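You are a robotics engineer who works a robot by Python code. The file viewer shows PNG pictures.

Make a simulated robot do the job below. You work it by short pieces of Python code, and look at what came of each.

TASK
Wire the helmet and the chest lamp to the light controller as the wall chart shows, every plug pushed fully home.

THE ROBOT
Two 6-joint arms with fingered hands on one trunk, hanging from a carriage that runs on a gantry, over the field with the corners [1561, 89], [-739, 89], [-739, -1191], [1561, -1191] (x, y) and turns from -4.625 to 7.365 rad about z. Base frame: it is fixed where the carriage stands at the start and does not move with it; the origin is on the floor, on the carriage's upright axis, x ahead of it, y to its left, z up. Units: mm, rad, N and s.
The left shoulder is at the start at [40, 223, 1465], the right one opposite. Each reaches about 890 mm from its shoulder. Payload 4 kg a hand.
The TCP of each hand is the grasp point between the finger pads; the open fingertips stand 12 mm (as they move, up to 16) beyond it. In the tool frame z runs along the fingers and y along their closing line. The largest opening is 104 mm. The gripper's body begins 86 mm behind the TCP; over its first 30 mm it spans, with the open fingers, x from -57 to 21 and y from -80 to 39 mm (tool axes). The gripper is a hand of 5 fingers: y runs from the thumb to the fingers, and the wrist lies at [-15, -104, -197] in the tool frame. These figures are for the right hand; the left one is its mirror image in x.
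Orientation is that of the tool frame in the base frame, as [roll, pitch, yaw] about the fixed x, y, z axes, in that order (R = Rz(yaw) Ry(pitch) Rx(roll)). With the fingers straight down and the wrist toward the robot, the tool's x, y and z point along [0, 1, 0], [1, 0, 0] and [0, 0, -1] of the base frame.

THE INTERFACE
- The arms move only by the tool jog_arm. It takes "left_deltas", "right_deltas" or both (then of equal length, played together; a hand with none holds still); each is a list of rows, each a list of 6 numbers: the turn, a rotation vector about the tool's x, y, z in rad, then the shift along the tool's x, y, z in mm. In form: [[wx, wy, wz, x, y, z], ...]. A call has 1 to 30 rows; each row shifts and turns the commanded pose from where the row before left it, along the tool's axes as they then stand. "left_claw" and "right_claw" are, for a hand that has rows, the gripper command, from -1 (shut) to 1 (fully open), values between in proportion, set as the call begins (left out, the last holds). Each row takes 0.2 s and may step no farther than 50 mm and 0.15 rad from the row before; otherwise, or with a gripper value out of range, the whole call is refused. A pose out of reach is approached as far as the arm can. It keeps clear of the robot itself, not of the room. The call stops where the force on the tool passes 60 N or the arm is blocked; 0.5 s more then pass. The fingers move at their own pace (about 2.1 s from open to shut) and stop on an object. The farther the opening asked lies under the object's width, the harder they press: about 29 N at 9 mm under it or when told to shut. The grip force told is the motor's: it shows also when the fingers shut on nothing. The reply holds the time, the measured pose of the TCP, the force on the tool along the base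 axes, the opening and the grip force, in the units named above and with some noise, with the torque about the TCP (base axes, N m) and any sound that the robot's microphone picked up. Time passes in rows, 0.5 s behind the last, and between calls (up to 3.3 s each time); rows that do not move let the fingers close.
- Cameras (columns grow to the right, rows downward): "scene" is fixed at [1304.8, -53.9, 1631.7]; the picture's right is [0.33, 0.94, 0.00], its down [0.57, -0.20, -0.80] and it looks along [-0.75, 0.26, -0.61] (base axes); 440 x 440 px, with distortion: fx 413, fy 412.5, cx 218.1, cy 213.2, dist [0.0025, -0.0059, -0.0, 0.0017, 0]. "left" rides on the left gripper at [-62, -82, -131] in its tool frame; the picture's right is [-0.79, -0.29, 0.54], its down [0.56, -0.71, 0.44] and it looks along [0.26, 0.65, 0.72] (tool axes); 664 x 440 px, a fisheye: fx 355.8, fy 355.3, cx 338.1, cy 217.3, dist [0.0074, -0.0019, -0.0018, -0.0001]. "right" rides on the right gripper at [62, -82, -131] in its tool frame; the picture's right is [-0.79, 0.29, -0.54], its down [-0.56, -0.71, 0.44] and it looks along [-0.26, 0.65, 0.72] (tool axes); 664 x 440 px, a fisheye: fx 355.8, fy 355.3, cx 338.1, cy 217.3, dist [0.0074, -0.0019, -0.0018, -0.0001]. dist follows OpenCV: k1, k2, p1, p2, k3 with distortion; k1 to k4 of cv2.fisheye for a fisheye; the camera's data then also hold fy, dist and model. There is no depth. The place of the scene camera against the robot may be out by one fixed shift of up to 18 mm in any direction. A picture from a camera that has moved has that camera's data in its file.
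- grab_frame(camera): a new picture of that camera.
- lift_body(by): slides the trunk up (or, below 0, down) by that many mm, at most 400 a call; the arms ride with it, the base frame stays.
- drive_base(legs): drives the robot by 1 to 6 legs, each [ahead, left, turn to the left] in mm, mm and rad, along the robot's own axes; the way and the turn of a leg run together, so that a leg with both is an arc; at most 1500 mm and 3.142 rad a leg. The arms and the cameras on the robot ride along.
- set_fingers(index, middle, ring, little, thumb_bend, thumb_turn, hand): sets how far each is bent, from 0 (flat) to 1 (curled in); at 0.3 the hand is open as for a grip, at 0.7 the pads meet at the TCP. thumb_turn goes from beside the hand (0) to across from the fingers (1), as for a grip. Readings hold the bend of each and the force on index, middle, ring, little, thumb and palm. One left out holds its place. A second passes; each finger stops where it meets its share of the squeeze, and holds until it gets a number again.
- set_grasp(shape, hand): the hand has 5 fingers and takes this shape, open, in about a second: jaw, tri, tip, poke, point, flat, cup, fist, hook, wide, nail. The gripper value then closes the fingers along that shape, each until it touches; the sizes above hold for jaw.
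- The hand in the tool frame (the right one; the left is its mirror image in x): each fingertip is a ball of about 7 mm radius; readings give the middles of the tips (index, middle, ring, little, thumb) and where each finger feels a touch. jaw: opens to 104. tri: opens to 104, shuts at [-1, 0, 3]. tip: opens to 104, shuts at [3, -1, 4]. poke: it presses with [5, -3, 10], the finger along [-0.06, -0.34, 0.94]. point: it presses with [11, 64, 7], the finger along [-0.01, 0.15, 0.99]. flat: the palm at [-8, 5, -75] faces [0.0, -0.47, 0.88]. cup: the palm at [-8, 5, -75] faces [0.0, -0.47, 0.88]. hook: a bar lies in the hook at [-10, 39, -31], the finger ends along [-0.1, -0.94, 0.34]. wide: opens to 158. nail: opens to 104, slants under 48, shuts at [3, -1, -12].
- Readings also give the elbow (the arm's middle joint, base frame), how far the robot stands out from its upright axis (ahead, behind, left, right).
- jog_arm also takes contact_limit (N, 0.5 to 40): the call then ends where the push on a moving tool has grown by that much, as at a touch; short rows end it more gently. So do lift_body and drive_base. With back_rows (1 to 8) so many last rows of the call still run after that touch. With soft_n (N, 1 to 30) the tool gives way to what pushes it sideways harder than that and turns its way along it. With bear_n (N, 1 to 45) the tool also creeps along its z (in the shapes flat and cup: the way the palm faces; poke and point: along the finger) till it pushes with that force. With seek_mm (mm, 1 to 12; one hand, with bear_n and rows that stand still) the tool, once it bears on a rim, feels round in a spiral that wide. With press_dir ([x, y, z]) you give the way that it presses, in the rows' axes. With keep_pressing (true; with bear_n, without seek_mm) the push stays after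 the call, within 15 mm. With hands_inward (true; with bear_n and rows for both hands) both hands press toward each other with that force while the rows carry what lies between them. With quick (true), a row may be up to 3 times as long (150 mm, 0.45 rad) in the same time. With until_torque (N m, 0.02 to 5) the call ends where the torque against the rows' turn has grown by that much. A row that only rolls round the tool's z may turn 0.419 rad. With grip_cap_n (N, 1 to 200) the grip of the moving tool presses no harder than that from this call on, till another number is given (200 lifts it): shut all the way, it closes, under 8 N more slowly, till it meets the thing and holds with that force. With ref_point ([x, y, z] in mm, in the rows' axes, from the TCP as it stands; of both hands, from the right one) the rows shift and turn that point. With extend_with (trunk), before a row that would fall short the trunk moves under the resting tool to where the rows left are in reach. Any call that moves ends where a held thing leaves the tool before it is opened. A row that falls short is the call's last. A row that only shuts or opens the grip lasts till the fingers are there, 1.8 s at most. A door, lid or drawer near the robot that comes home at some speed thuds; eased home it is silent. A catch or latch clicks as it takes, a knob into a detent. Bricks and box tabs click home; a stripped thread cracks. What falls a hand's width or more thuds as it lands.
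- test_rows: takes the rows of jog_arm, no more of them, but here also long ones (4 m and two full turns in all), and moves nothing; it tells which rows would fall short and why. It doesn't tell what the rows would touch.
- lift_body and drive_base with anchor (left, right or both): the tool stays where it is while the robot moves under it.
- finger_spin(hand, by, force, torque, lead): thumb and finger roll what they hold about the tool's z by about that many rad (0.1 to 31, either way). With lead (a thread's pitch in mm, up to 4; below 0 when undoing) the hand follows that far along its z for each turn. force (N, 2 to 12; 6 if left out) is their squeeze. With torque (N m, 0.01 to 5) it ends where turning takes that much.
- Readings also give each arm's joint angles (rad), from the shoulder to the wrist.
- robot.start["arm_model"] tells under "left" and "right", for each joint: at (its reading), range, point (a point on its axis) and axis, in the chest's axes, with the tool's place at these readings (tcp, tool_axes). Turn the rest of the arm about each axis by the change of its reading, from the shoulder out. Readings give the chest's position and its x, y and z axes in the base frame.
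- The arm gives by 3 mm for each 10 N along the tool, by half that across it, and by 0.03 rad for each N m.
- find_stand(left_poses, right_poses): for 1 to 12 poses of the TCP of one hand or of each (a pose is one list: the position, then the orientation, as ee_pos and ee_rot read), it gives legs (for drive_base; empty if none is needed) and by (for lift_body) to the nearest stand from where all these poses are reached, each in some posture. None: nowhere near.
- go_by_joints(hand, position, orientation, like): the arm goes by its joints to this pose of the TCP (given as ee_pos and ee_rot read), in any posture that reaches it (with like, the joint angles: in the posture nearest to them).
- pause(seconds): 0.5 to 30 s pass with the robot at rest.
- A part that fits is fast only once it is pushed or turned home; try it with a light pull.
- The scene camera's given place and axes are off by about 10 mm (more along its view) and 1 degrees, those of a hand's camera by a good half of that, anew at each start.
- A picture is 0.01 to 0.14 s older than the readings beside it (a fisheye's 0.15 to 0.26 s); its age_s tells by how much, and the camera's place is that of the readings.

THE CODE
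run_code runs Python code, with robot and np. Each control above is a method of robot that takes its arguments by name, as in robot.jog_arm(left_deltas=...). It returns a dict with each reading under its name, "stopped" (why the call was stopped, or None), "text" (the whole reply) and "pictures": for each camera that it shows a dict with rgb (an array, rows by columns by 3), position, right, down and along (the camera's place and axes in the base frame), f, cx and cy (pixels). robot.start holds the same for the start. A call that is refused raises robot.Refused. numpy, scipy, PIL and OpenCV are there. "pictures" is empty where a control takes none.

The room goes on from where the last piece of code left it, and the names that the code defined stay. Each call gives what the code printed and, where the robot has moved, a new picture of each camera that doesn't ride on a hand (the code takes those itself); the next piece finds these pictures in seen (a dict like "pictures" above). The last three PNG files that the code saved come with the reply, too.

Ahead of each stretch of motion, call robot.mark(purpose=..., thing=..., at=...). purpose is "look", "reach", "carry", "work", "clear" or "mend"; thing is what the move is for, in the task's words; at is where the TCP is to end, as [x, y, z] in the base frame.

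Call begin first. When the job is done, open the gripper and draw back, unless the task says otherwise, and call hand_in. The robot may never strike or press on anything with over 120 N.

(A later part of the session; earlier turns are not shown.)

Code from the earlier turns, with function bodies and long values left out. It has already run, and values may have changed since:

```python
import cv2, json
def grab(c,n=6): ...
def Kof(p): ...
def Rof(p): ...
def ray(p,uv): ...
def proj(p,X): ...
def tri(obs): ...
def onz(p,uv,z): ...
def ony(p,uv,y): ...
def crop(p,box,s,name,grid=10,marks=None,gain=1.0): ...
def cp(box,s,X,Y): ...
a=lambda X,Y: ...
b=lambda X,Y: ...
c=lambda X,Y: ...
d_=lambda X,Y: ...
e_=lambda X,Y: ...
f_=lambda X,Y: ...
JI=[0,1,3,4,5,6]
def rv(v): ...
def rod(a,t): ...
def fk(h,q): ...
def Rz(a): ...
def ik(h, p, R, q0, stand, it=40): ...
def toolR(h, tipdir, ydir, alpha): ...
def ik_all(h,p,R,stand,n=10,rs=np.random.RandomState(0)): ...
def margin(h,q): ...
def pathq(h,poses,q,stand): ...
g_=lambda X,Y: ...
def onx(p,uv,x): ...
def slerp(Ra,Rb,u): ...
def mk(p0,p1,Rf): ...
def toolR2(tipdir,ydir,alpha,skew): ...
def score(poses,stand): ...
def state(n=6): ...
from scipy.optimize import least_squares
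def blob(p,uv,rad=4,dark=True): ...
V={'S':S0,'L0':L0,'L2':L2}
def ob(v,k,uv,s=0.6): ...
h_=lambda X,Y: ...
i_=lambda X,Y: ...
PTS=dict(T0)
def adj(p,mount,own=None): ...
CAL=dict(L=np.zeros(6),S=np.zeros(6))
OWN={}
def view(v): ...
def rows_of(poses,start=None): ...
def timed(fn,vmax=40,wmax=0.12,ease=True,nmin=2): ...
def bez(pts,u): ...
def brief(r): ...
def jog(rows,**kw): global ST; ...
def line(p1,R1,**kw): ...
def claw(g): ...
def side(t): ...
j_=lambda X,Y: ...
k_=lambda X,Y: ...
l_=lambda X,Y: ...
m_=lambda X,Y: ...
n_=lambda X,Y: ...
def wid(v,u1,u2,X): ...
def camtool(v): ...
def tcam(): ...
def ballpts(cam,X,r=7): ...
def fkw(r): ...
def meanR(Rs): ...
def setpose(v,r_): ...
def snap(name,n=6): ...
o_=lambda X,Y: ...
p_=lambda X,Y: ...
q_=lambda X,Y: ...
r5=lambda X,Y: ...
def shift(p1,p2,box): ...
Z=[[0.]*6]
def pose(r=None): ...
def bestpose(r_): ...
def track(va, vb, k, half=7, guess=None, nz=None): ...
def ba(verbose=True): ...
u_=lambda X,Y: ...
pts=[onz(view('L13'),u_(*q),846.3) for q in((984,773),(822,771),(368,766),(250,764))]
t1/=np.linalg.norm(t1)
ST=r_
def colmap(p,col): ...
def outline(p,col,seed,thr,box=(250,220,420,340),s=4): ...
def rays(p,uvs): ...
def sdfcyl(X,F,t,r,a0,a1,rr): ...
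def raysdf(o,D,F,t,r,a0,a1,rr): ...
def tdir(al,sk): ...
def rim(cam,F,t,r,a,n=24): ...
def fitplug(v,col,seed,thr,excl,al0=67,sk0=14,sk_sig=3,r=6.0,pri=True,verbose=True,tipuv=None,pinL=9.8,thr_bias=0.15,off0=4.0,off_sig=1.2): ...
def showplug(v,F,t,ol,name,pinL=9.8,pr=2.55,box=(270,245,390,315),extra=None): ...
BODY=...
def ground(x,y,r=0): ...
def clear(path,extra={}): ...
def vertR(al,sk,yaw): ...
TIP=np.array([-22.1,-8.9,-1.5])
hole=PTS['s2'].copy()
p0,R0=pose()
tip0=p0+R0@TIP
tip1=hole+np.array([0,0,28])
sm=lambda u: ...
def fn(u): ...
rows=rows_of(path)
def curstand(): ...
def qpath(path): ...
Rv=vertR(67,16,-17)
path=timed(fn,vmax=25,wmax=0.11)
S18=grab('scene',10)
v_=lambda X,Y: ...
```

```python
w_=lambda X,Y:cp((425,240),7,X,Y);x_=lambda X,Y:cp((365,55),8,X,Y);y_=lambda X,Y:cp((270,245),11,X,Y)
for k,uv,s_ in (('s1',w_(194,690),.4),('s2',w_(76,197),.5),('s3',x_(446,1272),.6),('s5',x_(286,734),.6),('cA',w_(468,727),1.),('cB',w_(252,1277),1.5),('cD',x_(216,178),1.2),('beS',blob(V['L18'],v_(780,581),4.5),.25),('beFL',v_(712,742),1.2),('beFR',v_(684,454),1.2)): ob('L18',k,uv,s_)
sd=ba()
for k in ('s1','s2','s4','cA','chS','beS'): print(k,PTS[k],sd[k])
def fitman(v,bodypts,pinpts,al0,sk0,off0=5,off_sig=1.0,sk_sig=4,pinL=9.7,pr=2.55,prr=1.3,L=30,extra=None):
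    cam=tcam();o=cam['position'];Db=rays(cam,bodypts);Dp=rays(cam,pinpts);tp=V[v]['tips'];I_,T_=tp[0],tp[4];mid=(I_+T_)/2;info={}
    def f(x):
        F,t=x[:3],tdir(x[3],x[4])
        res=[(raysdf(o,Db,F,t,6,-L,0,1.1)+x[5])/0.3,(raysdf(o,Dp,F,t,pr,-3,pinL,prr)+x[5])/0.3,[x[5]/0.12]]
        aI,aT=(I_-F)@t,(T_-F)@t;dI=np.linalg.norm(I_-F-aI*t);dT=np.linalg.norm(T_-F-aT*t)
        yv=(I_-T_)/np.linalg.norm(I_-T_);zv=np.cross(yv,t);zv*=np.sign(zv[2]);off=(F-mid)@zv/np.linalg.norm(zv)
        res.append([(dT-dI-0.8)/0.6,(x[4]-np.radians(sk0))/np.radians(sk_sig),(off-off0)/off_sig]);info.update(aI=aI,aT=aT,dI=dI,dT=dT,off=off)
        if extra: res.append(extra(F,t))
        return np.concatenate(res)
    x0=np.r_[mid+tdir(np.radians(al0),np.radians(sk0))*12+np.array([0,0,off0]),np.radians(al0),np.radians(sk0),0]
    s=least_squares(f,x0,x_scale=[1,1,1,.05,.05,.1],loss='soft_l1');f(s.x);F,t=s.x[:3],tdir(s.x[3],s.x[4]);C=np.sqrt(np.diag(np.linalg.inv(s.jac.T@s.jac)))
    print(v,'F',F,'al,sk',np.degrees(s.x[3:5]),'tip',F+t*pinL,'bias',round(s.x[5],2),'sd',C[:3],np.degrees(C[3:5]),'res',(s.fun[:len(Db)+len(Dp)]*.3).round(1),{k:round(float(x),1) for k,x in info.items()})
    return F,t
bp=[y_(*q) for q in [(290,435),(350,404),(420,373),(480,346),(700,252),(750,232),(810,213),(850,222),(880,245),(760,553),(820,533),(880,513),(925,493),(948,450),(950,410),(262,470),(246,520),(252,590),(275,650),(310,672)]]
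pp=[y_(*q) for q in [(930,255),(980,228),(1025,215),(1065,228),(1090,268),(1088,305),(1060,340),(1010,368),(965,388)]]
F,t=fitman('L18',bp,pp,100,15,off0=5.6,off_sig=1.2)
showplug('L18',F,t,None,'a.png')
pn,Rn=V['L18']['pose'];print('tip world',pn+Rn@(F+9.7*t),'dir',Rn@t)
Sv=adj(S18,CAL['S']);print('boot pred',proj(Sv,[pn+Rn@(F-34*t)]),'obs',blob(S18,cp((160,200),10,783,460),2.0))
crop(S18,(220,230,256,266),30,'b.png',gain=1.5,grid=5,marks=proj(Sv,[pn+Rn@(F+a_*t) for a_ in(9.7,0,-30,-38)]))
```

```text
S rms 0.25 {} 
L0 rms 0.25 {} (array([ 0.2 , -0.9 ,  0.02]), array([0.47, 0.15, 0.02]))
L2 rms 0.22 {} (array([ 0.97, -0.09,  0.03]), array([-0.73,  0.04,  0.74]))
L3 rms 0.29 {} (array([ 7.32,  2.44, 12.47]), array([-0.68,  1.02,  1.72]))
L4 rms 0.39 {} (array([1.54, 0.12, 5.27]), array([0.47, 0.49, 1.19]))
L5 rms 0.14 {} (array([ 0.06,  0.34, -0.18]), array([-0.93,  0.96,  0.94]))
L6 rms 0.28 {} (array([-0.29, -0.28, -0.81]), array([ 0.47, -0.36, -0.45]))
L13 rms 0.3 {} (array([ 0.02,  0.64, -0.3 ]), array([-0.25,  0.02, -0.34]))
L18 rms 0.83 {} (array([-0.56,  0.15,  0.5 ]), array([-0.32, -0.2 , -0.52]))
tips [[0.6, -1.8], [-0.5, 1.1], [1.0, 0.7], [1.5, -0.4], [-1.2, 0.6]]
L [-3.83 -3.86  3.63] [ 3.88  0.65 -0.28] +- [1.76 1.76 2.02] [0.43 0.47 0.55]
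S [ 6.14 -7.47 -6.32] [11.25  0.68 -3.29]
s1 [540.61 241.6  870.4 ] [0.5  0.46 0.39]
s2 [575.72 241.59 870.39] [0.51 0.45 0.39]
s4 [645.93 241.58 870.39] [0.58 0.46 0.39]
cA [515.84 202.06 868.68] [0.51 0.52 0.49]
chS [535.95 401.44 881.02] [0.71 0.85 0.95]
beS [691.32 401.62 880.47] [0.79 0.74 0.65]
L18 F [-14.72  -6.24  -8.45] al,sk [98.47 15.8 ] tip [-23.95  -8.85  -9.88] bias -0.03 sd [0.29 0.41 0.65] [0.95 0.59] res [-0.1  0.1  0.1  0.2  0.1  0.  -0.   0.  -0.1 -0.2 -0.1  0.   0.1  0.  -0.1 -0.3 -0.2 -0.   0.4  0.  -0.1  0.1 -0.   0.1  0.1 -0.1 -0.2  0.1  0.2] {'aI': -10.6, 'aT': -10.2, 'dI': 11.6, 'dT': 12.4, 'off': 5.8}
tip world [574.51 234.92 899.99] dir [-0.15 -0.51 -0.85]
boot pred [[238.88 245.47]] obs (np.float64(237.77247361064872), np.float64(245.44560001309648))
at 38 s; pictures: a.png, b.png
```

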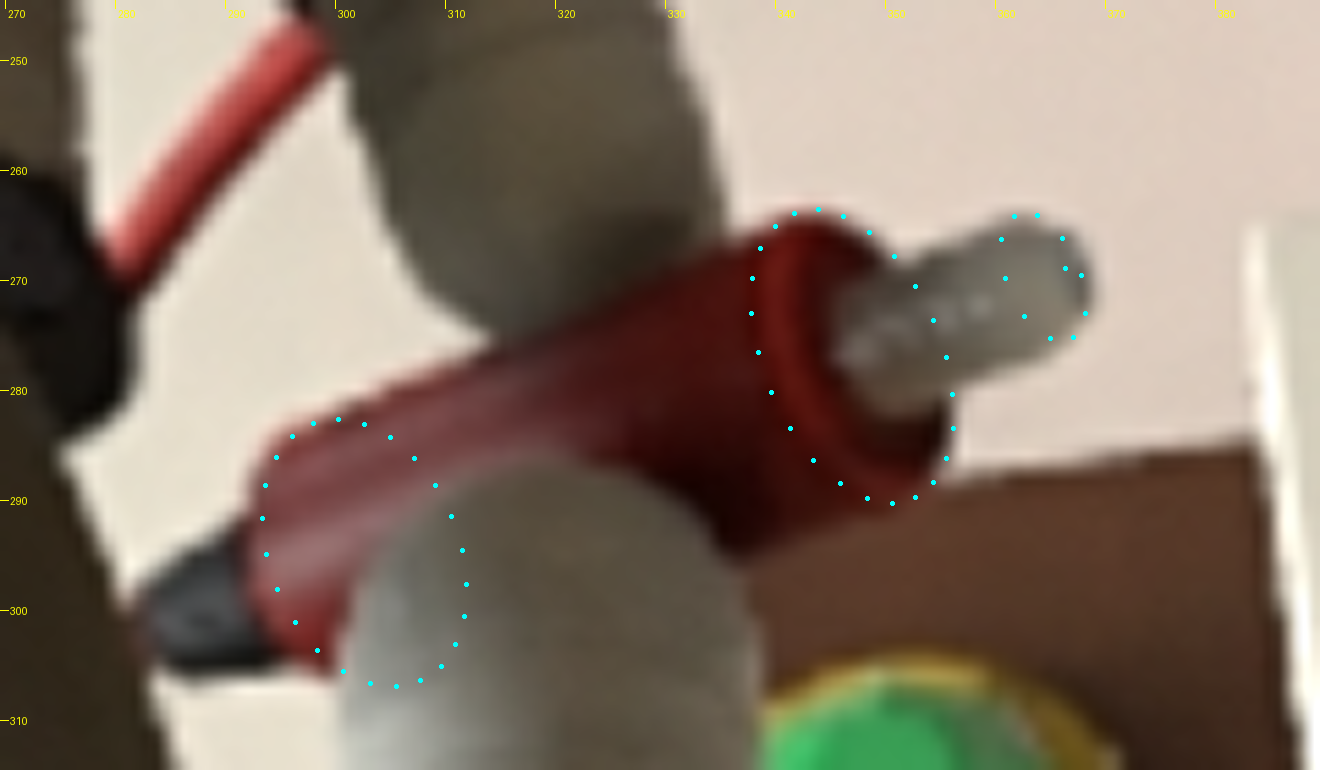

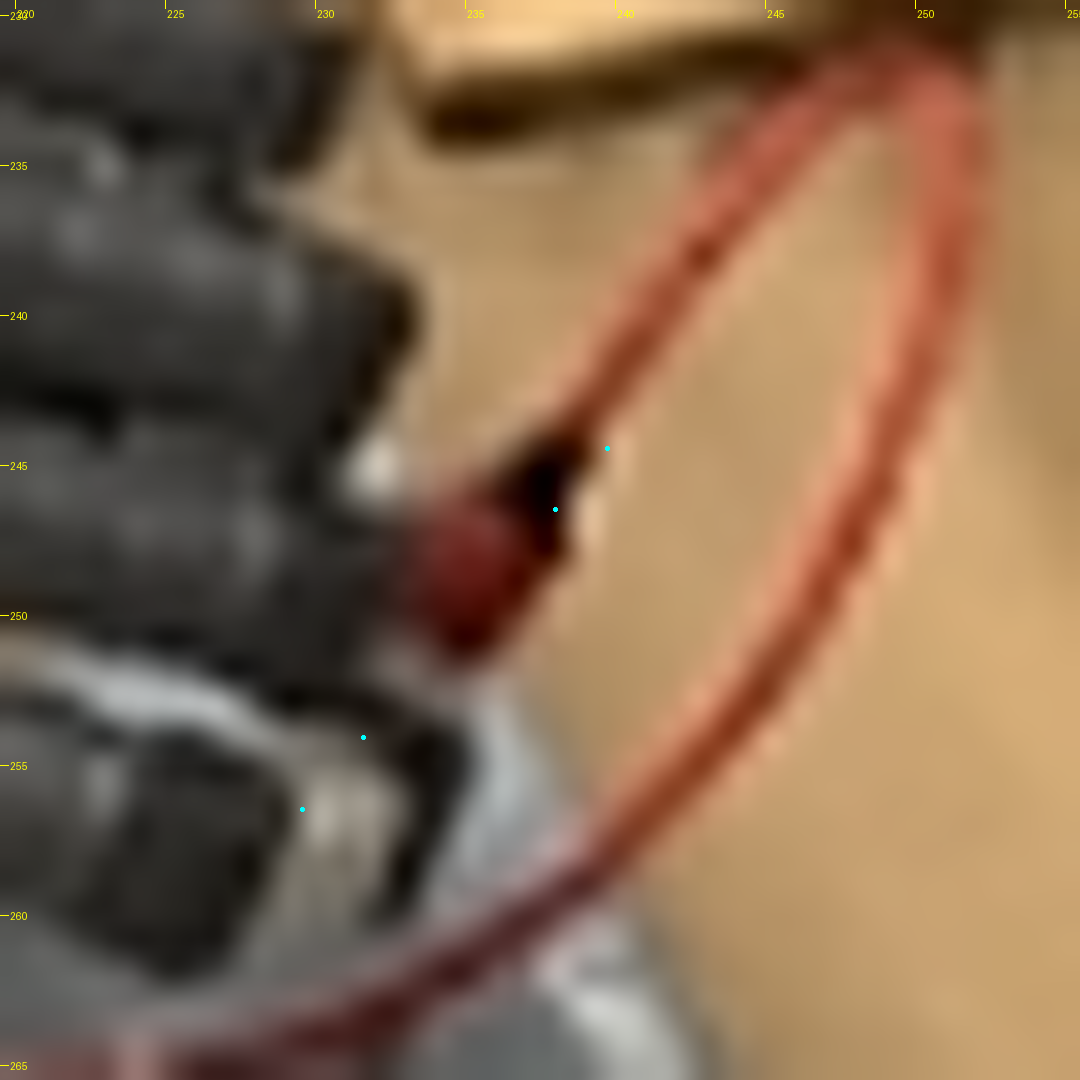

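```python
def edgefit(v,cam,F,t,parts,excl=(),search=2.5,step=1.5,ret=False):
    # sub-pixel silhouette points near a predicted outline (strongest colour gradient along the normal)
    I=cv2.GaussianBlur(np.sqrt(V[v]['rgb'].astype(np.float32)+4),(0,0),0.5);out=[]
    for pi,(r,a0,a1,rr) in enumerate(parts):
        P_=np.concatenate([rim(cam,F,t,r-rr+rr*np.cos(w),a,48) for a,w in [(a1-rr+rr*np.sin(w),w) for w in(0,.6,1.1,1.57)]+[(a0+rr-rr*np.sin(w),w) for w in(0,.6,1.1,1.57)]]).astype(np.float32)
        H=cv2.convexHull(P_)[:,0].astype(float);H=np.r_[H,H[:1]];s=np.r_[0,np.cumsum(np.linalg.norm(np.diff(H,axis=0),axis=1))];c_=H.mean(0)
        at=lambda x:np.array([np.interp(x%s[-1],s,H[:,0]),np.interp(x%s[-1],s,H[:,1])])
        pts=[]
        for x in np.arange(0,s[-1],step):
            p=at(x);d=at(x+.7)-at(x-.7);n=np.array([d[1],-d[0]])/np.linalg.norm(d);n*=np.sign(n@(p-c_))
            if any(e(p,pi) for e in excl): continue
            u=np.arange(-search-.5,search+.51,.25);q=p+u[:,None]*n
            pr=cv2.remap(I,q[None,:,0].astype(np.float32),q[None,:,1].astype(np.float32),cv2.INTER_CUBIC)[0]
            g=np.linalg.norm(pr[4:]-pr[:-4],axis=1);i=g.argmax()
            if 0<i<len(g)-1 and g[i]>0.35:
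                w=np.maximum(g-0.6*g[i],0)*(np.abs(np.arange(len(g))-i)<=5);pts.append(p+n*(w@u[2:-2])/w.sum())
        out.append(np.array(pts))
    return out
def inbox(*bs): return lambda p,pi:any(b[0]<=p[0]<=b[2] and b[1]<=p[1]<=b[3] and (len(b)<5 or b[4]==pi) for b in bs)
def incirc(c_,r_): return lambda p,pi:np.hypot(p[0]-c_[0],p[1]-c_[1])<r_
PARTS=[(6,-30,0,1.1),(2.55,-3,9.7,1.3)]
cam=view('L13');Fw=pts[1].copy();Fw[2]=846.6
E13=edgefit('L13',cam,Fw,t1,PARTS,excl=[incirc((325,319),23),inbox((0,298,308,312,0),(358,298,370,313,0),(0,0,366,400,1),(0,308,345,340))])
crop(V['L13'],(285,280,395,330),11,'a.png',gain=1.8,marks=np.concatenate(E13))
def f(x):
    F=np.r_[x[:2],846.6];t=np.array([np.cos(x[2]),np.sin(x[2]),0])
    return np.r_[raysdf(cam['position'],rays(cam,E13[0]),F,t,x[3],-x[4],0,x[5]),raysdf(cam['position'],rays(cam,E13[1]),F,t,x[6],-3,x[7],x[8]),(x[5]-1.1)/3,(x[8]-1.3)/3]
s=least_squares(f,[Fw[0],Fw[1],np.arctan2(t1[1],t1[0]),6,30,1.1,2.55,9.7,1.3],loss='soft_l1',f_scale=.2);print(s.x,s.fun.std())
E18=edgefit('L18',tcam(),F,t,PARTS,excl=[incirc((319,306),23),incirc((319,260),19),inbox((0,290,298,310,0),(348,265,358,283,0),(0,0,356,400,1))])
crop(V['L18'],(270,245,390,315),11,'b.png',gain=1.8,marks=np.concatenate(E18))
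```

```text
[542.14 117.89  -1.93   5.84  29.84   0.77   1.47   9.53   1.33] 0.13988057354847583
at 38 s; pictures: a.png, b.png
```

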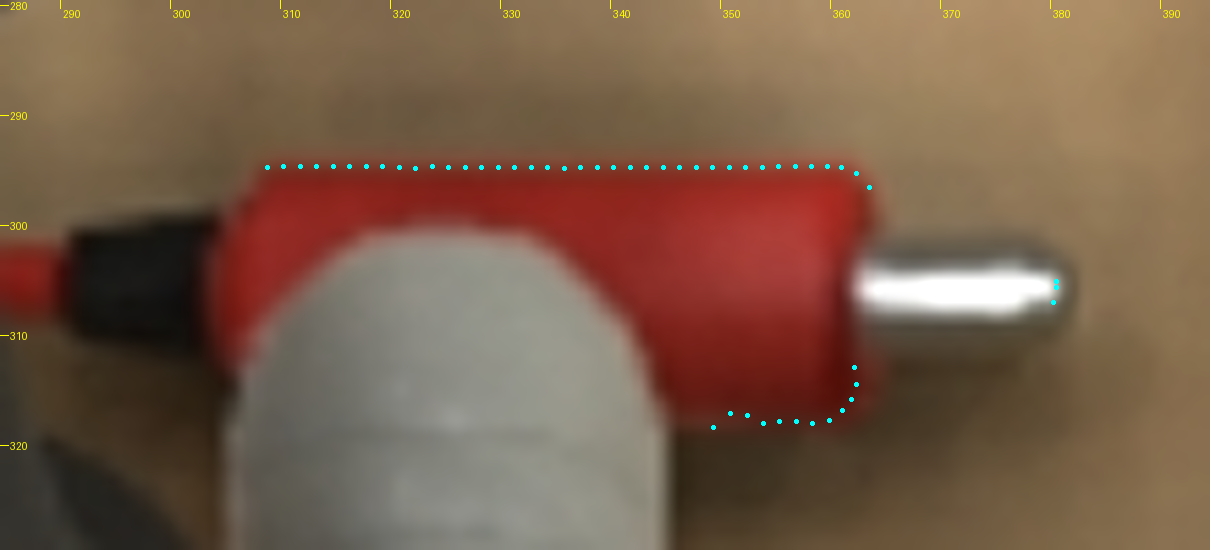

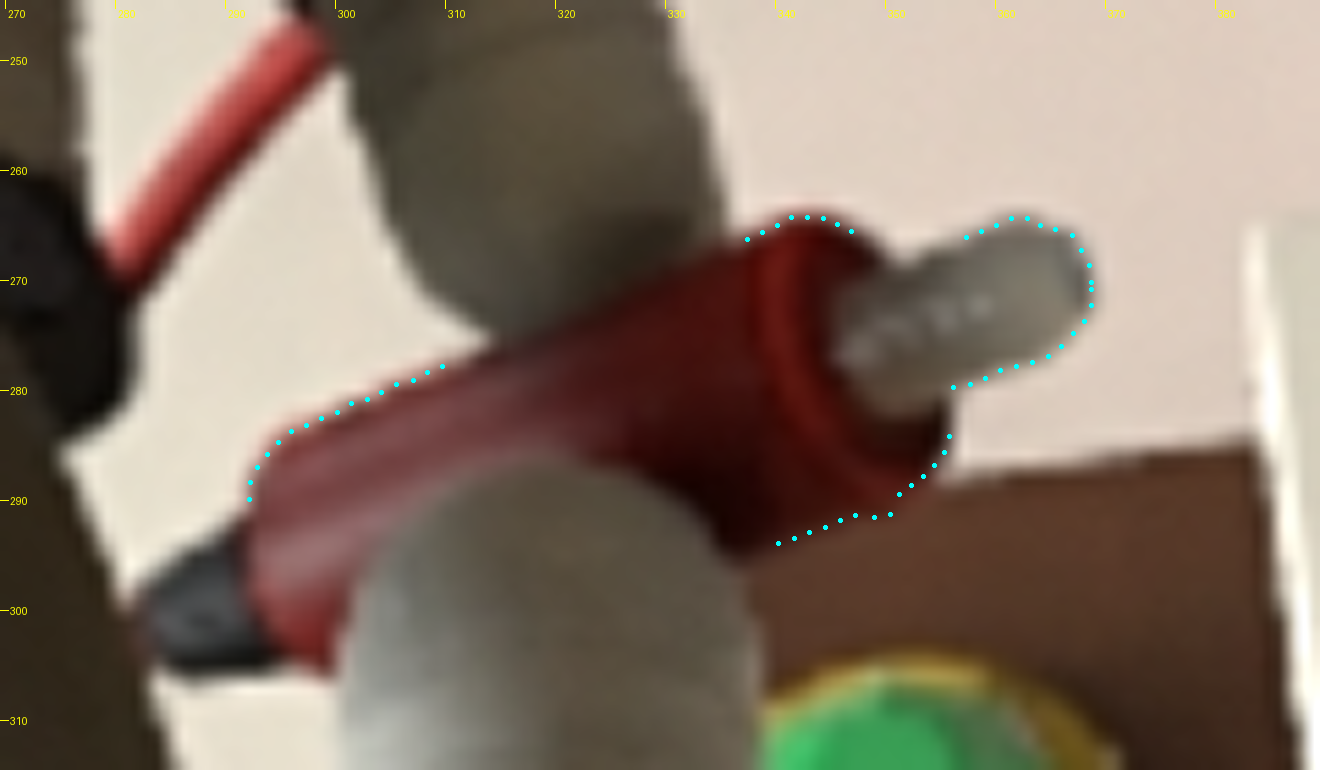

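```python
pn,Rn=view('L18')['position']-0,None
pn,Rn=V['L18']['pose'];pn=pn+OWN['L18'][3:]
nrm=np.array([.78,.63])
ex=lambda F,t:np.array([nrm@(proj(Sv,[pn+Rn@(F-22*t)])[0]-np.array([235.6,248.4]))/0.4,nrm@(proj(Sv,[pn+Rn@(F-35*t)])[0]-np.array([237.8,245.4]))/0.5])
for e_x in (None,ex):
    F,t=fitman('L18',E18[0],E18[1],98,15,off0=5.2,off_sig=1.0,pinL=9.6,pr=2.7,prr=1.4,extra=e_x);print('  tip world',pn+Rn@(F+9.6*t),Rn@t,ex(F,t))
```

```text
L18 F [-14.84  -6.31  -8.46] al,sk [98.2  16.23] tip [-23.97  -8.97  -9.82] bias 0.13 sd [0.28 0.41 0.63] [0.78 0.54] res [ 0.   0.  -0.1 -0.2 -0.3 -0.2  0.4  0.2 -0.1 -0.1 -0.  -0.1 -0.  -0.1 -0.1  0.   0.  -0.1 -0.1 -0.  -0.1 -0.  -0.1  0.1 -0.   0.   0.1 -0.   0.   0.  -0.
 -0.   0.   0.1 -0.1 -0.1 -0.2 -0.2  0.1  0.  -0.1 -0.2 -0.   0.2  0.2  0.1 -0.   0.1  0.  -0.   0.   0.   0.   0.  -0.  -0.2 -0.1  0.2  0.2  0.2  0.1] {'aI': -10.9, 'aT': -10.3, 'dI': 11.6, 'dT': 12.4, 'off': 5.8}
  tip world [574.09 234.79 899.4 ] [-0.15 -0.5  -0.85] [1.44 1.68]
L18 F [-15.01  -6.57  -8.84] al,sk [98.18 16.21] tip [-24.14  -9.22 -10.21] bias 0.15 sd [0.31 0.45 0.71] [0.82 0.56] res [ 0.   0.  -0.1 -0.2 -0.3 -0.2  0.4  0.2 -0.1 -0.1 -0.  -0.1 -0.  -0.1 -0.2 -0.  -0.  -0.1 -0.1 -0.  -0.  -0.  -0.   0.1  0.   0.   0.1 -0.   0.   0.  -0.
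 -0.   0.   0.1 -0.  -0.1 -0.2 -0.2  0.1  0.  -0.1 -0.2 -0.   0.2  0.2  0.1  0.   0.1  0.1 -0.   0.   0.1  0.   0.1 -0.  -0.2 -0.1  0.2  0.1  0.2  0.1] {'aI': -11.1, 'aT': -10.6, 'dI': 11.6, 'dT': 12.0, 'off': 5.5}
  tip world [573.78 234.42 899.33] [-0.15 -0.5  -0.85] [1.03 1.34]
at 38 s; pictures: none, as the robot has not moved
```

```python
TIP=F+9.6*t;tt=t.copy()
pn,Rn=pose();hole=PTS['s2'].copy();tw=Rn@tt
tgt=hole+tw*(4.0/tw[2]);print('tip target',tgt)
p1=tgt-Rn@TIP
jog(rows_of(line(p1,Rn,vmax=9,nmin=4))+Z*2)
snap('L19');S19=grab('scene',10);pn,Rn=pose();print('tip',pn+Rn@TIP)
hr=rim(view('L19'),hole,np.array([1e-3,0,1.]),3.1,0,12)
crop(V['L19'],(270,225,420,335),9,'a.png',gain=1.6,marks=np.r_[proj(tcam(),TIP),hr])
crop(V['L19'],(0,0,664,440),2,'b.png',grid=50,gain=1.3,marks=proj(view('L19'),[PTS[k] for k in('s1','s2','cA','cB','cD','beS')]))
crop(S19,(160,200,280,300),10,'c.png',gain=1.5)
```

```text
tip target [576.43 243.93 874.39]
{'stopped': None, 'time_s': 39.4, 'left_ee_pos': [582.1, 261.7, 895.0], 'left_ee_rot': [2.574, -1.079, 1.901], 'left_wrist_force': [0.1, -0.1, -0.2], 'left_wrist_torque': [0.01, -0.05, 0.03], 'left_finger_gap': 6.1, 'left_finger_force': 3.2, 'left_finger forces': [1.8, 0.1, 0.0, 0.0, 1.7, 0.0], 'left_joint angles': [-0.047, 0.445, 0.0, 1.393, 2.019, -0.684, -2.805], 'chest position': [716.7, -329.5, 1422.9]} tips [-6.8, 7.0, -11.7] [-0.7, -14.5, -13.8]
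EXTRA ['left_mean force: [0.12, -0.07, -0.32]', 'left_touch: [[-4.4, 2.3, -9.1], -, -, -, [-2.2, -7.9, -11.0]]', 'right_mean force: [0.46, -0.16, -0.2]', "left joints allow a turn about the tool's z of: [1.571, -0.698]"]
tip [574.57 243.96 875.51]
at 39 s; pictures: scene, a.png, b.png, c.png
```

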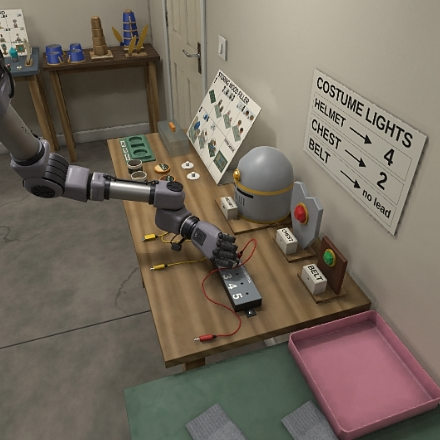

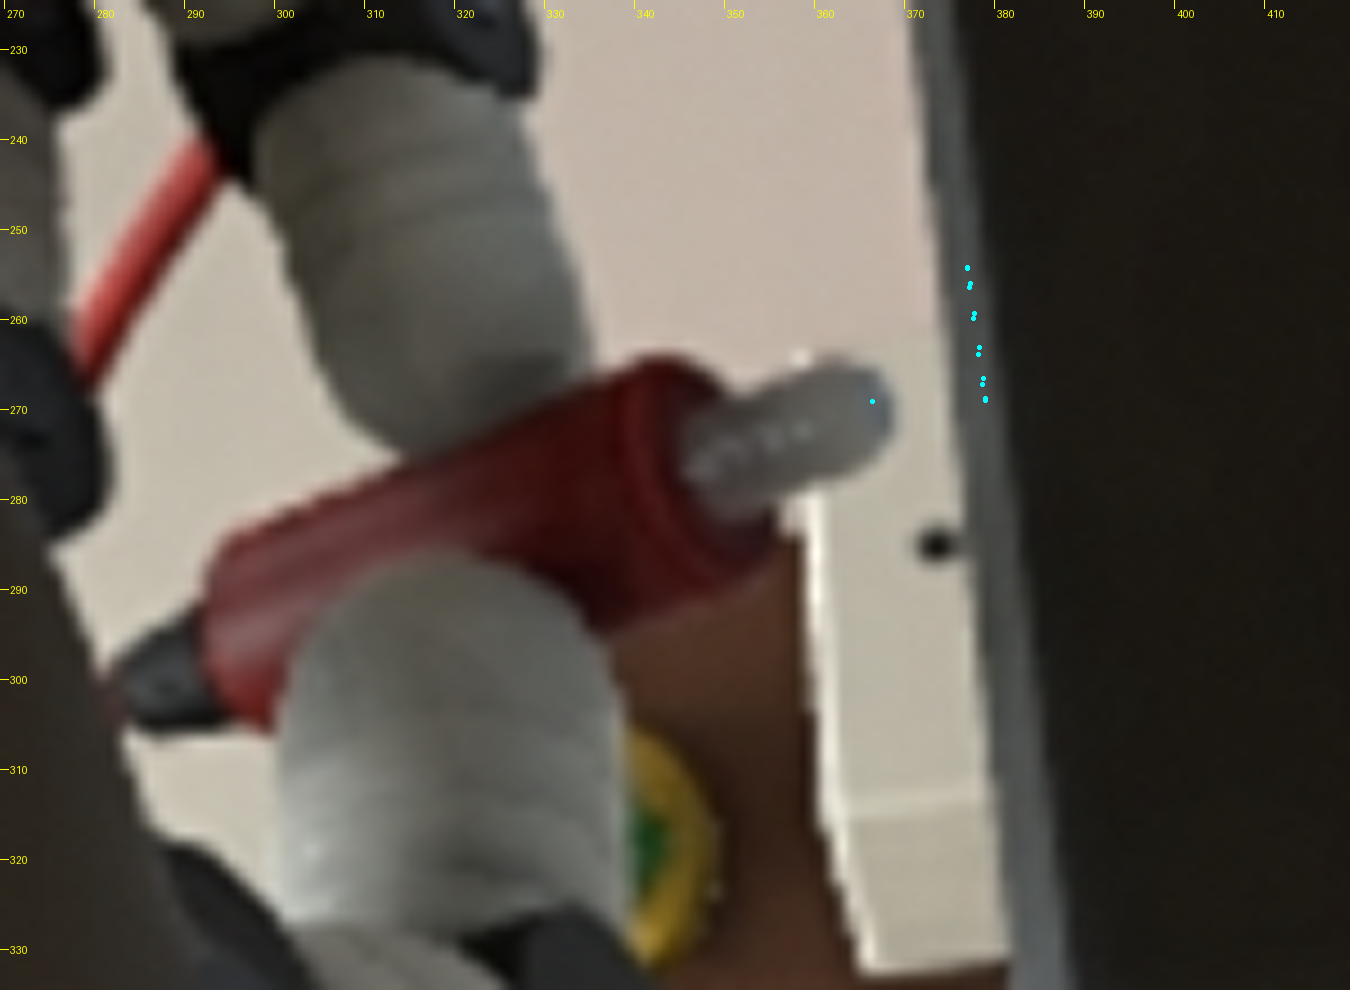

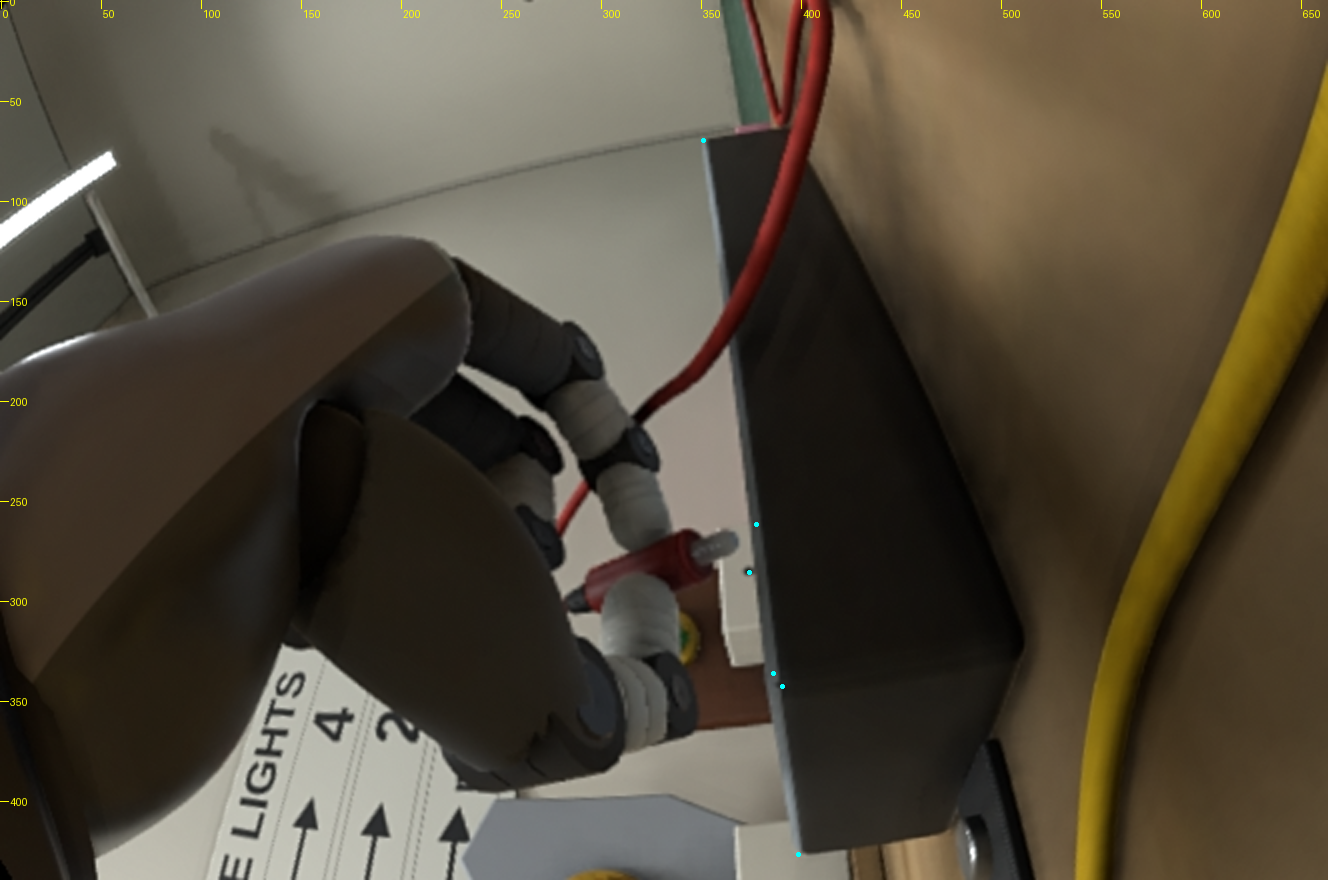

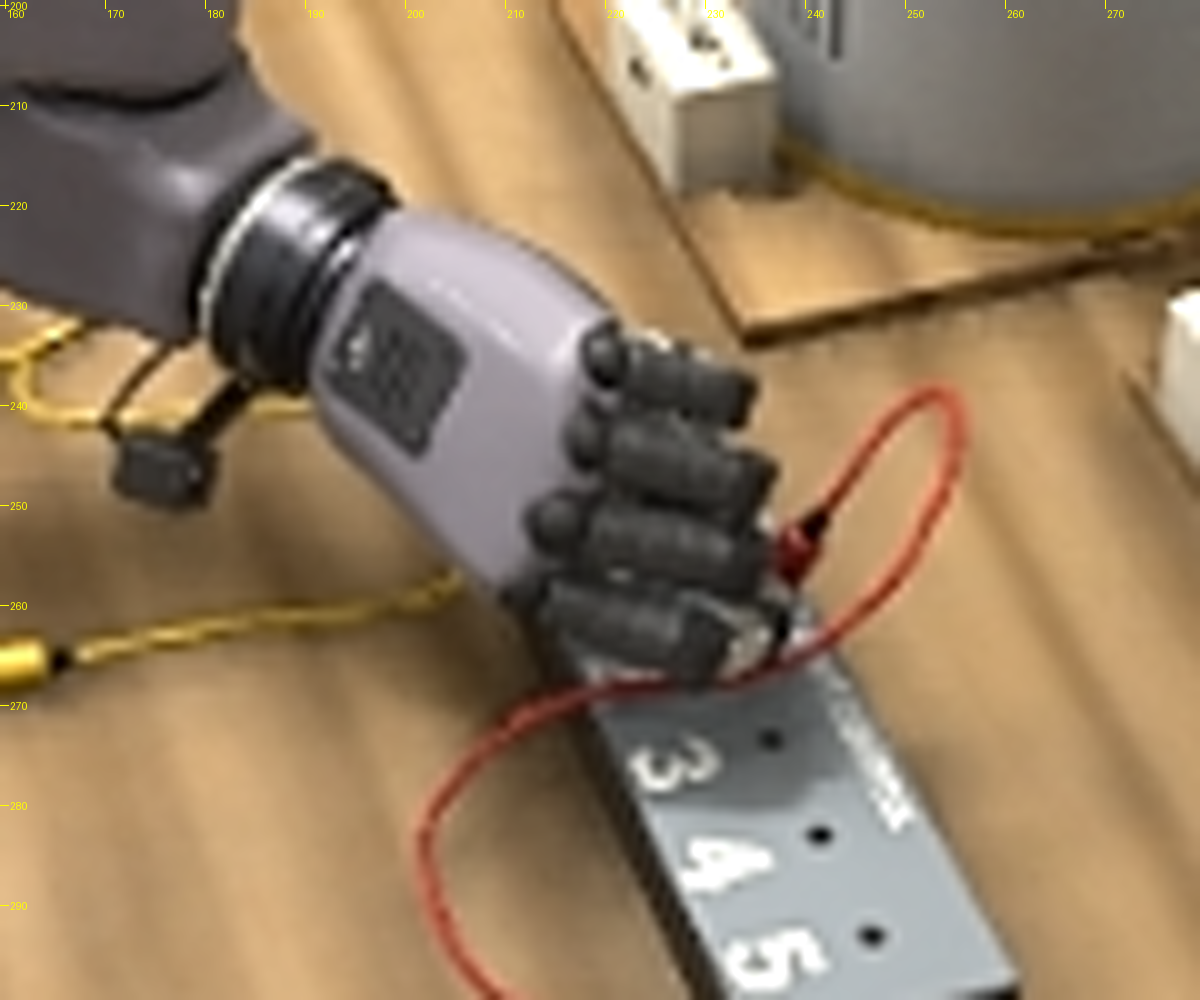

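```python
robot.mark(purpose='work',thing='red lead into socket 2',at=[579,250,889])
pn,Rn=pose();tw=Rn@tt
zf=-tw.copy();zf[2]=0;zf/=np.linalg.norm(zf);yf=np.cross(zf,[0,0,1.]);print(zf,yf)
def rel():
    p,R=pose();d=p+R@TIP-hole;return np.array([d@zf,d@yf,d[2]])
def tipat(u,v,w): return hole+u*zf+v*yf+np.array([0,0,w])
print(rel())
def gotips(lst,**kw):
    p,R=pose();return jog(rows_of([(tipat(*q)-R@TIP,R) for q in lst])+Z*2,**kw)
gotips([(2.4,-0.5,4.0),(1.7,0,2.8),(1.1,0,1.8)])
print(rel())
def look(name,box=(270,225,420,335),s=9,fn='a.png'):
    snap(name);hr=rim(view(name),hole,np.array([1e-3,0,1.]),3.0,0,12)
    crop(V[name],box,s,fn,gain=1.6,marks=np.r_[proj(tcam(),TIP),hr,proj(view(name),[PTS['beS']])])
look('L20')
```

```text
[0.3  0.96 0.  ] [ 0.96 -0.3   0.  ]
[ 1.93 -1.79  5.12]
{'stopped': None, 'time_s': 40.5, 'left_ee_pos': [584.2, 260.2, 891.0], 'left_ee_rot': [2.572, -1.08, 1.906], 'left_wrist_force': [0.9, -0.1, -0.4], 'left_wrist_torque': [0.03, 0.0, 0.04], 'left_finger_gap': 6.1, 'left_finger_force': 3.4, 'left_finger forces': [1.8, 0.0, 0.0, 0.0, 1.9, 0.1], 'left_joint angles': [-0.047, 0.438, 0.0, 1.386, 2.021, -0.686, -2.817], 'chest position': [716.7, -329.5, 1422.9]} tips [-6.8, 7.0, -11.7] [-0.7, -14.5, -13.8]
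EXTRA ['left_mean force: [0.15, 0.02, 0.03]', 'left_touch: [[-5.4, 1.3, -9.0], -, -, -, [-3.0, -8.3, -10.1]]', 'right_mean force: [0.28, -0.27, 0.28]', "left joints allow a turn about the tool's z of: [1.571, -0.698]"]
[0.99 0.67 1.61]
at 41 s; pictures: scene, a.png
```

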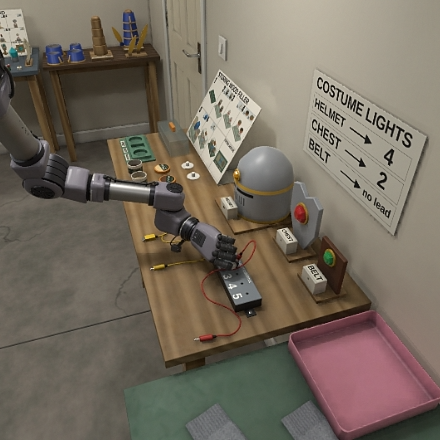

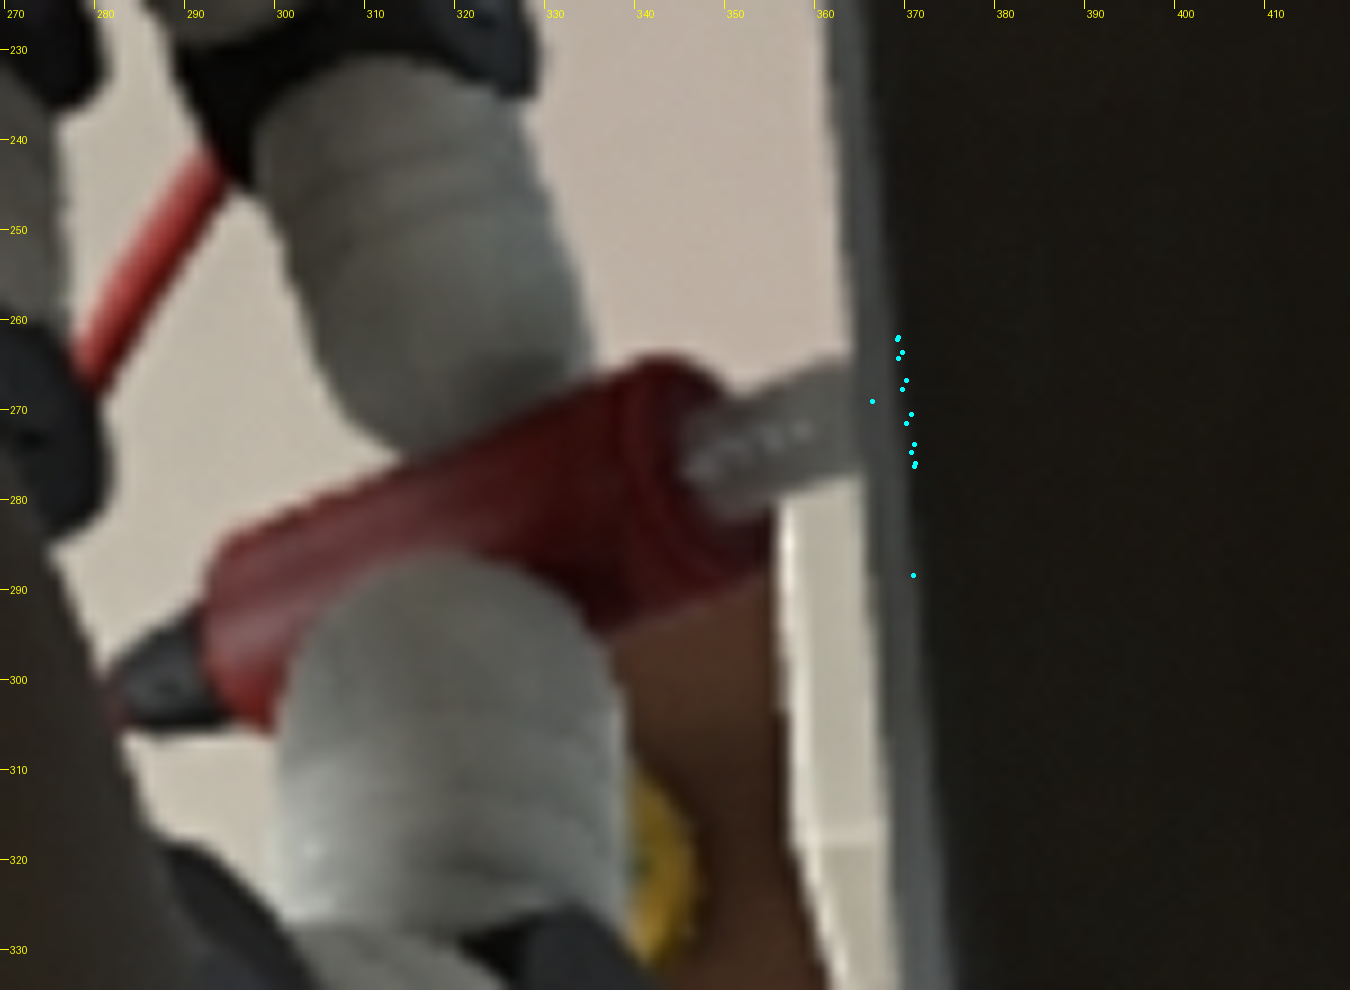

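```python
gotips([(0.3,0.4,0.3),(-0.5,0.3,-1.2)])
print(rel());look('L21')
for bx in ((336,258,352,292),(280,278,302,308),(300,284,340,305),(305,240,330,262)): print(shift(V['L20'],V['L21'],bx))
```

```text
{'stopped': None, 'time_s': 41.4, 'left_ee_pos': [582.7, 260.0, 888.7], 'left_ee_rot': [2.573, -1.082, 1.905], 'left_wrist_force': [1.0, 0.2, 0.3], 'left_wrist_torque': [-0.02, -0.01, -0.03], 'left_finger_gap': 6.1, 'left_finger_force': 3.4, 'left_finger forces': [2.4, 0.0, 0.0, 0.0, 2.1, 0.0], 'left_joint angles': [-0.045, 0.438, 0.0, 1.372, 2.033, -0.691, -2.833], 'chest position': [716.7, -329.4, 1422.9]} tips [-6.8, 7.0, -11.7] [-1.3, -13.3, -13.9]
EXTRA ['left_mean force: [0.55, 0.62, 0.87]', 'left_touch: [[-2.9, 2.1, -8.8], -, -, -, [-0.4, -8.8, -9.4]]', 'right_mean force: [0.01, 0.0, 0.32]', "left joints allow a turn about the tool's z of: [1.571, -0.698]"]
[ 0.2  -0.64 -1.05]
[-1.39 -0.18]
[0.23 0.48]
[-0.18  0.07]
[-0.32 -0.22]
at 41 s; pictures: scene, a.png
```

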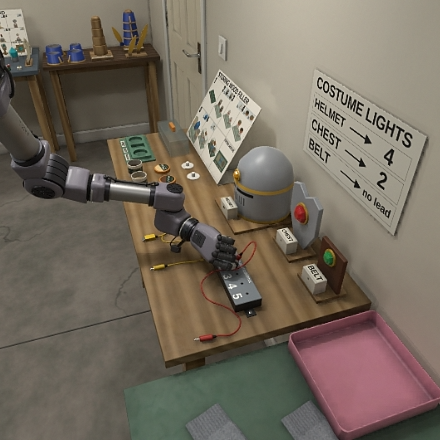

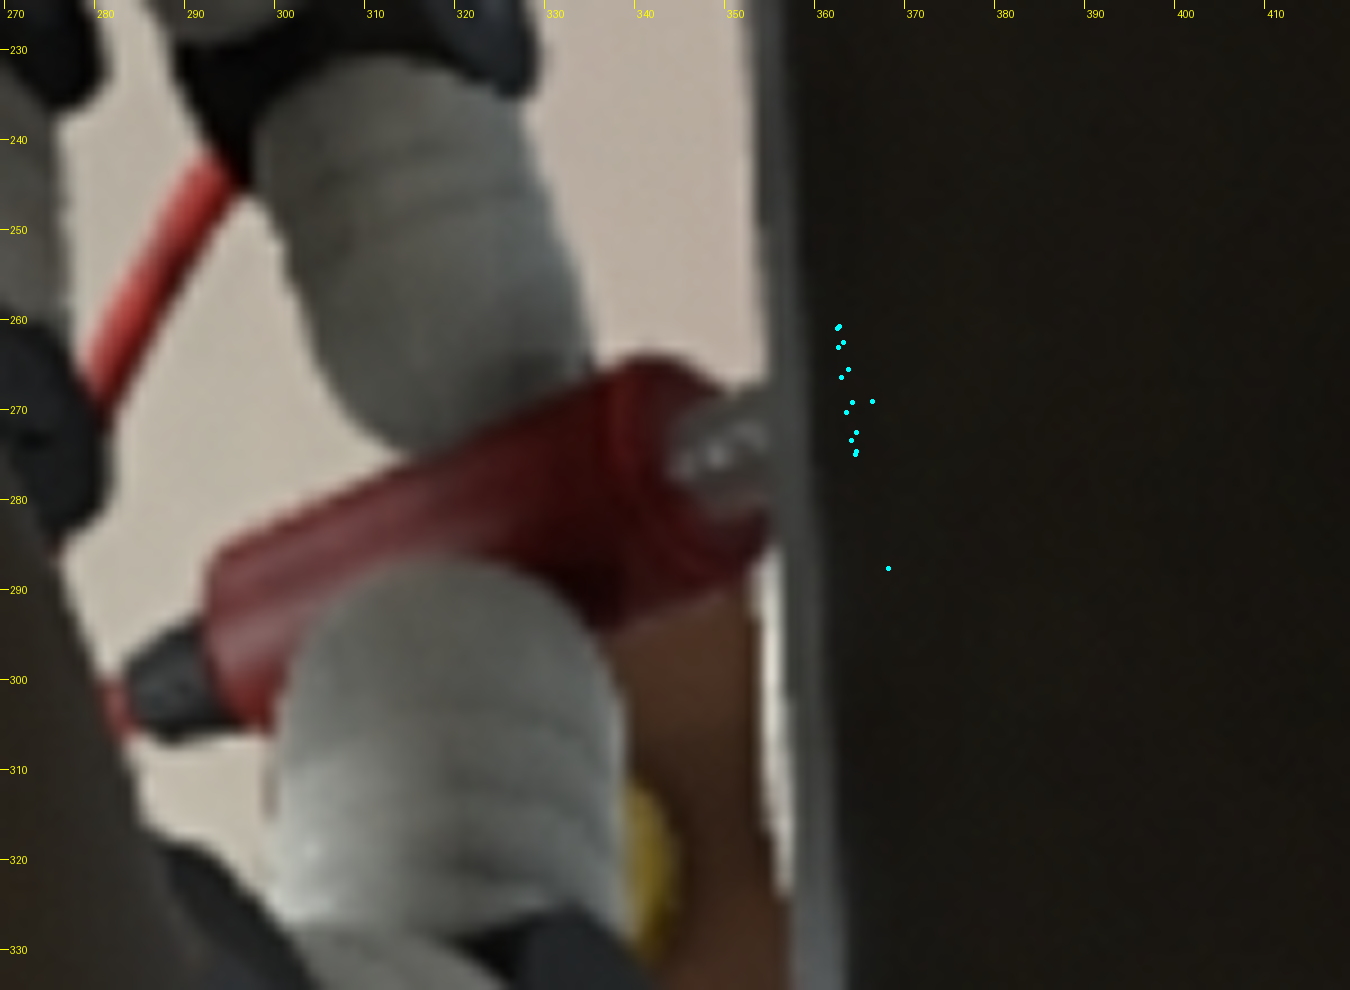

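```python
gotips([(-1.3,-0.4,-1.0),(-2.6,-0.2,-0.9),(-3.8,-0.1,-0.8)])
print(rel());look('L22')
```

```text
{'stopped': None, 'time_s': 42.5, 'left_ee_pos': [582.4, 256.4, 889.1], 'left_ee_rot': [2.576, -1.081, 1.905], 'left_wrist_force': [-1.3, 1.4, 0.6], 'left_wrist_torque': [-0.02, 0.03, -0.01], 'left_finger_gap': 6.0, 'left_finger_force': 2.7, 'left_finger forces': [2.0, 0.0, 0.0, 0.0, 2.5, 0.0], 'left_joint angles': [-0.058, 0.44, 0.0, 1.386, 2.037, -0.686, -2.833], 'chest position': [716.6, -329.3, 1422.9]} tips [-6.8, 7.0, -11.7] [0.2, -13.6, -14.7]
EXTRA ['left_mean force: [-0.13, 0.84, 1.48]', 'left_touch: [[-4.4, 3.0, -9.2], -, -, -, [-3.2, -8.1, -8.3]]', 'right_mean force: [0.08, 0.2, 0.4]', "left joints allow a turn about the tool's z of: [1.571, -0.698]"]
[-3.48  0.28 -0.71]
at 43 s; pictures: scene, a.png
```

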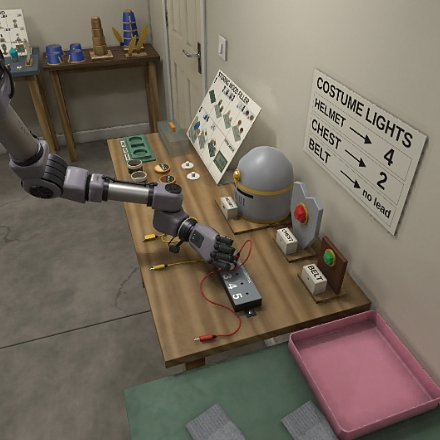

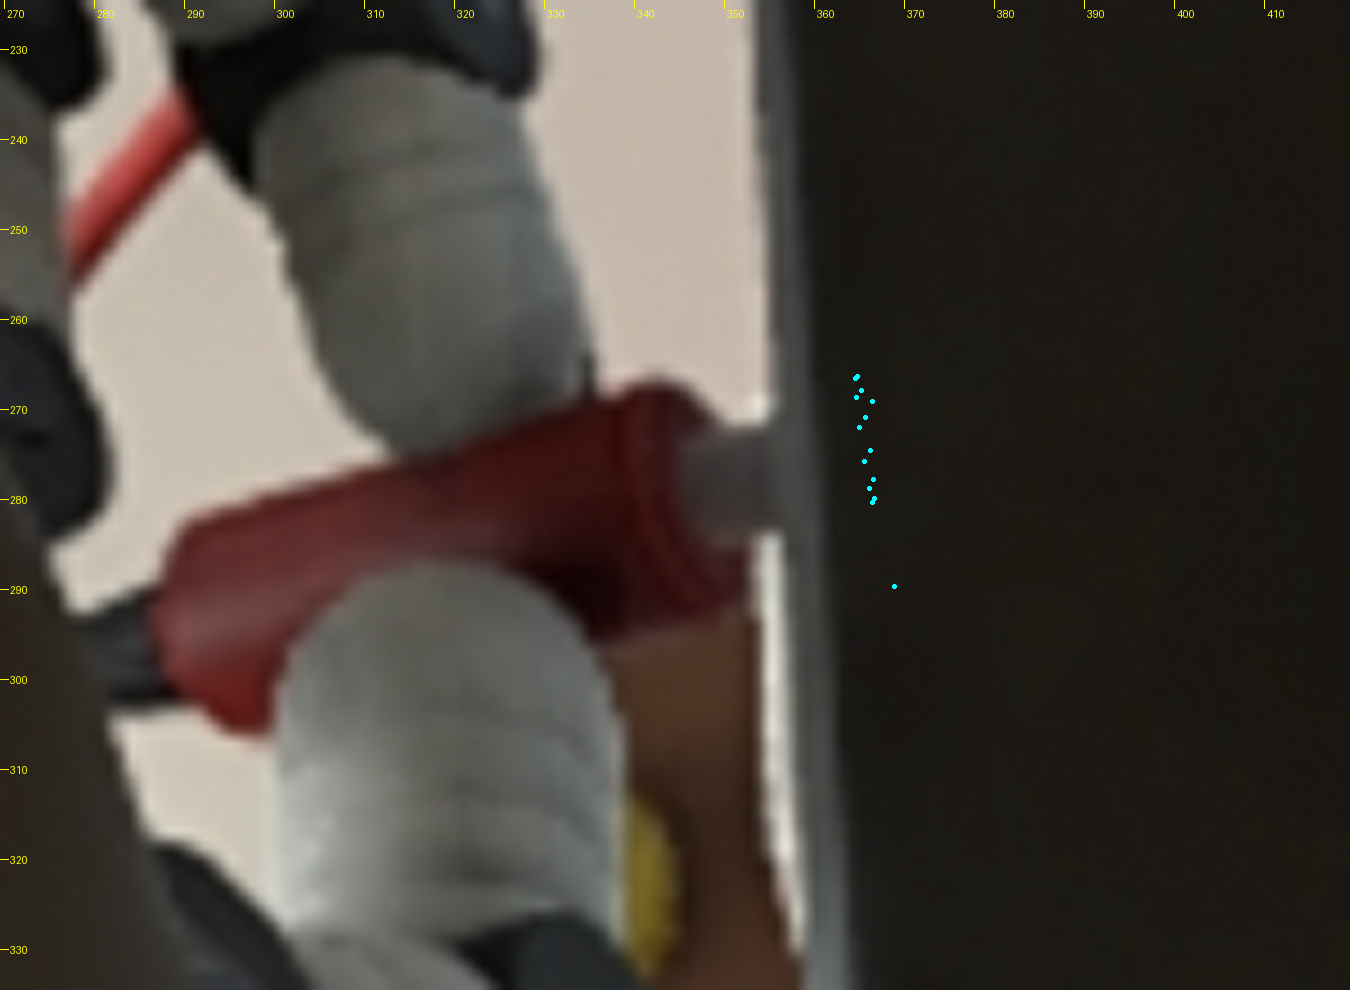

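```python
z_=lambda X,Y:cp((270,225),9,X,Y)
bp=[z_(*q) for q in [(190,522),(260,497),(340,472),(620,390),(655,378),(690,392),(715,420),(748,560),(742,600),(705,625),(640,640),(165,565),(148,620),(165,680),(215,725),(260,740)]]
pp=[z_(*q) for q in [(735,425),(755,422),(760,536),(775,535)]]
F2,t2=fitman('L22',bp,pp,90,16,off0=5.5,off_sig=1.0,pinL=9.6,pr=2.7,prr=1.4)
showplug('L22',F2,t2,None,'a.png')
pn,Rn=V['L22']['pose'];d=pn+Rn@(F2+9.6*t2)-hole;print('tip',d@zf,d@yf,d[2],'dir',(Rn@t2)@np.array([zf,yf,[0,0,1]]).T)
```

```text
L22 F [-13.32  -6.96  -8.05] al,sk [92.32 18.24] tip [-22.43  -9.96  -8.44] bias -0.0 sd [0.32 0.39 0.68] [1.64 0.84] res [-0.   0.1  0.1 -0.1  0.1  0.1 -0.  -0.2  0.1  0.  -0.1 -0.4  0.1  0.2 -0.2  0.1  0.  -0.1 -0.1  0.1] {'aI': -10.4, 'aT': -10.5, 'dI': 11.9, 'dT': 12.7, 'off': 5.6}
tip -1.2939164638385035 -0.9162893290933 -0.09934415316615741 dir [-0.43 -0.04 -0.9 ]
at 43 s; pictures: a.png
```

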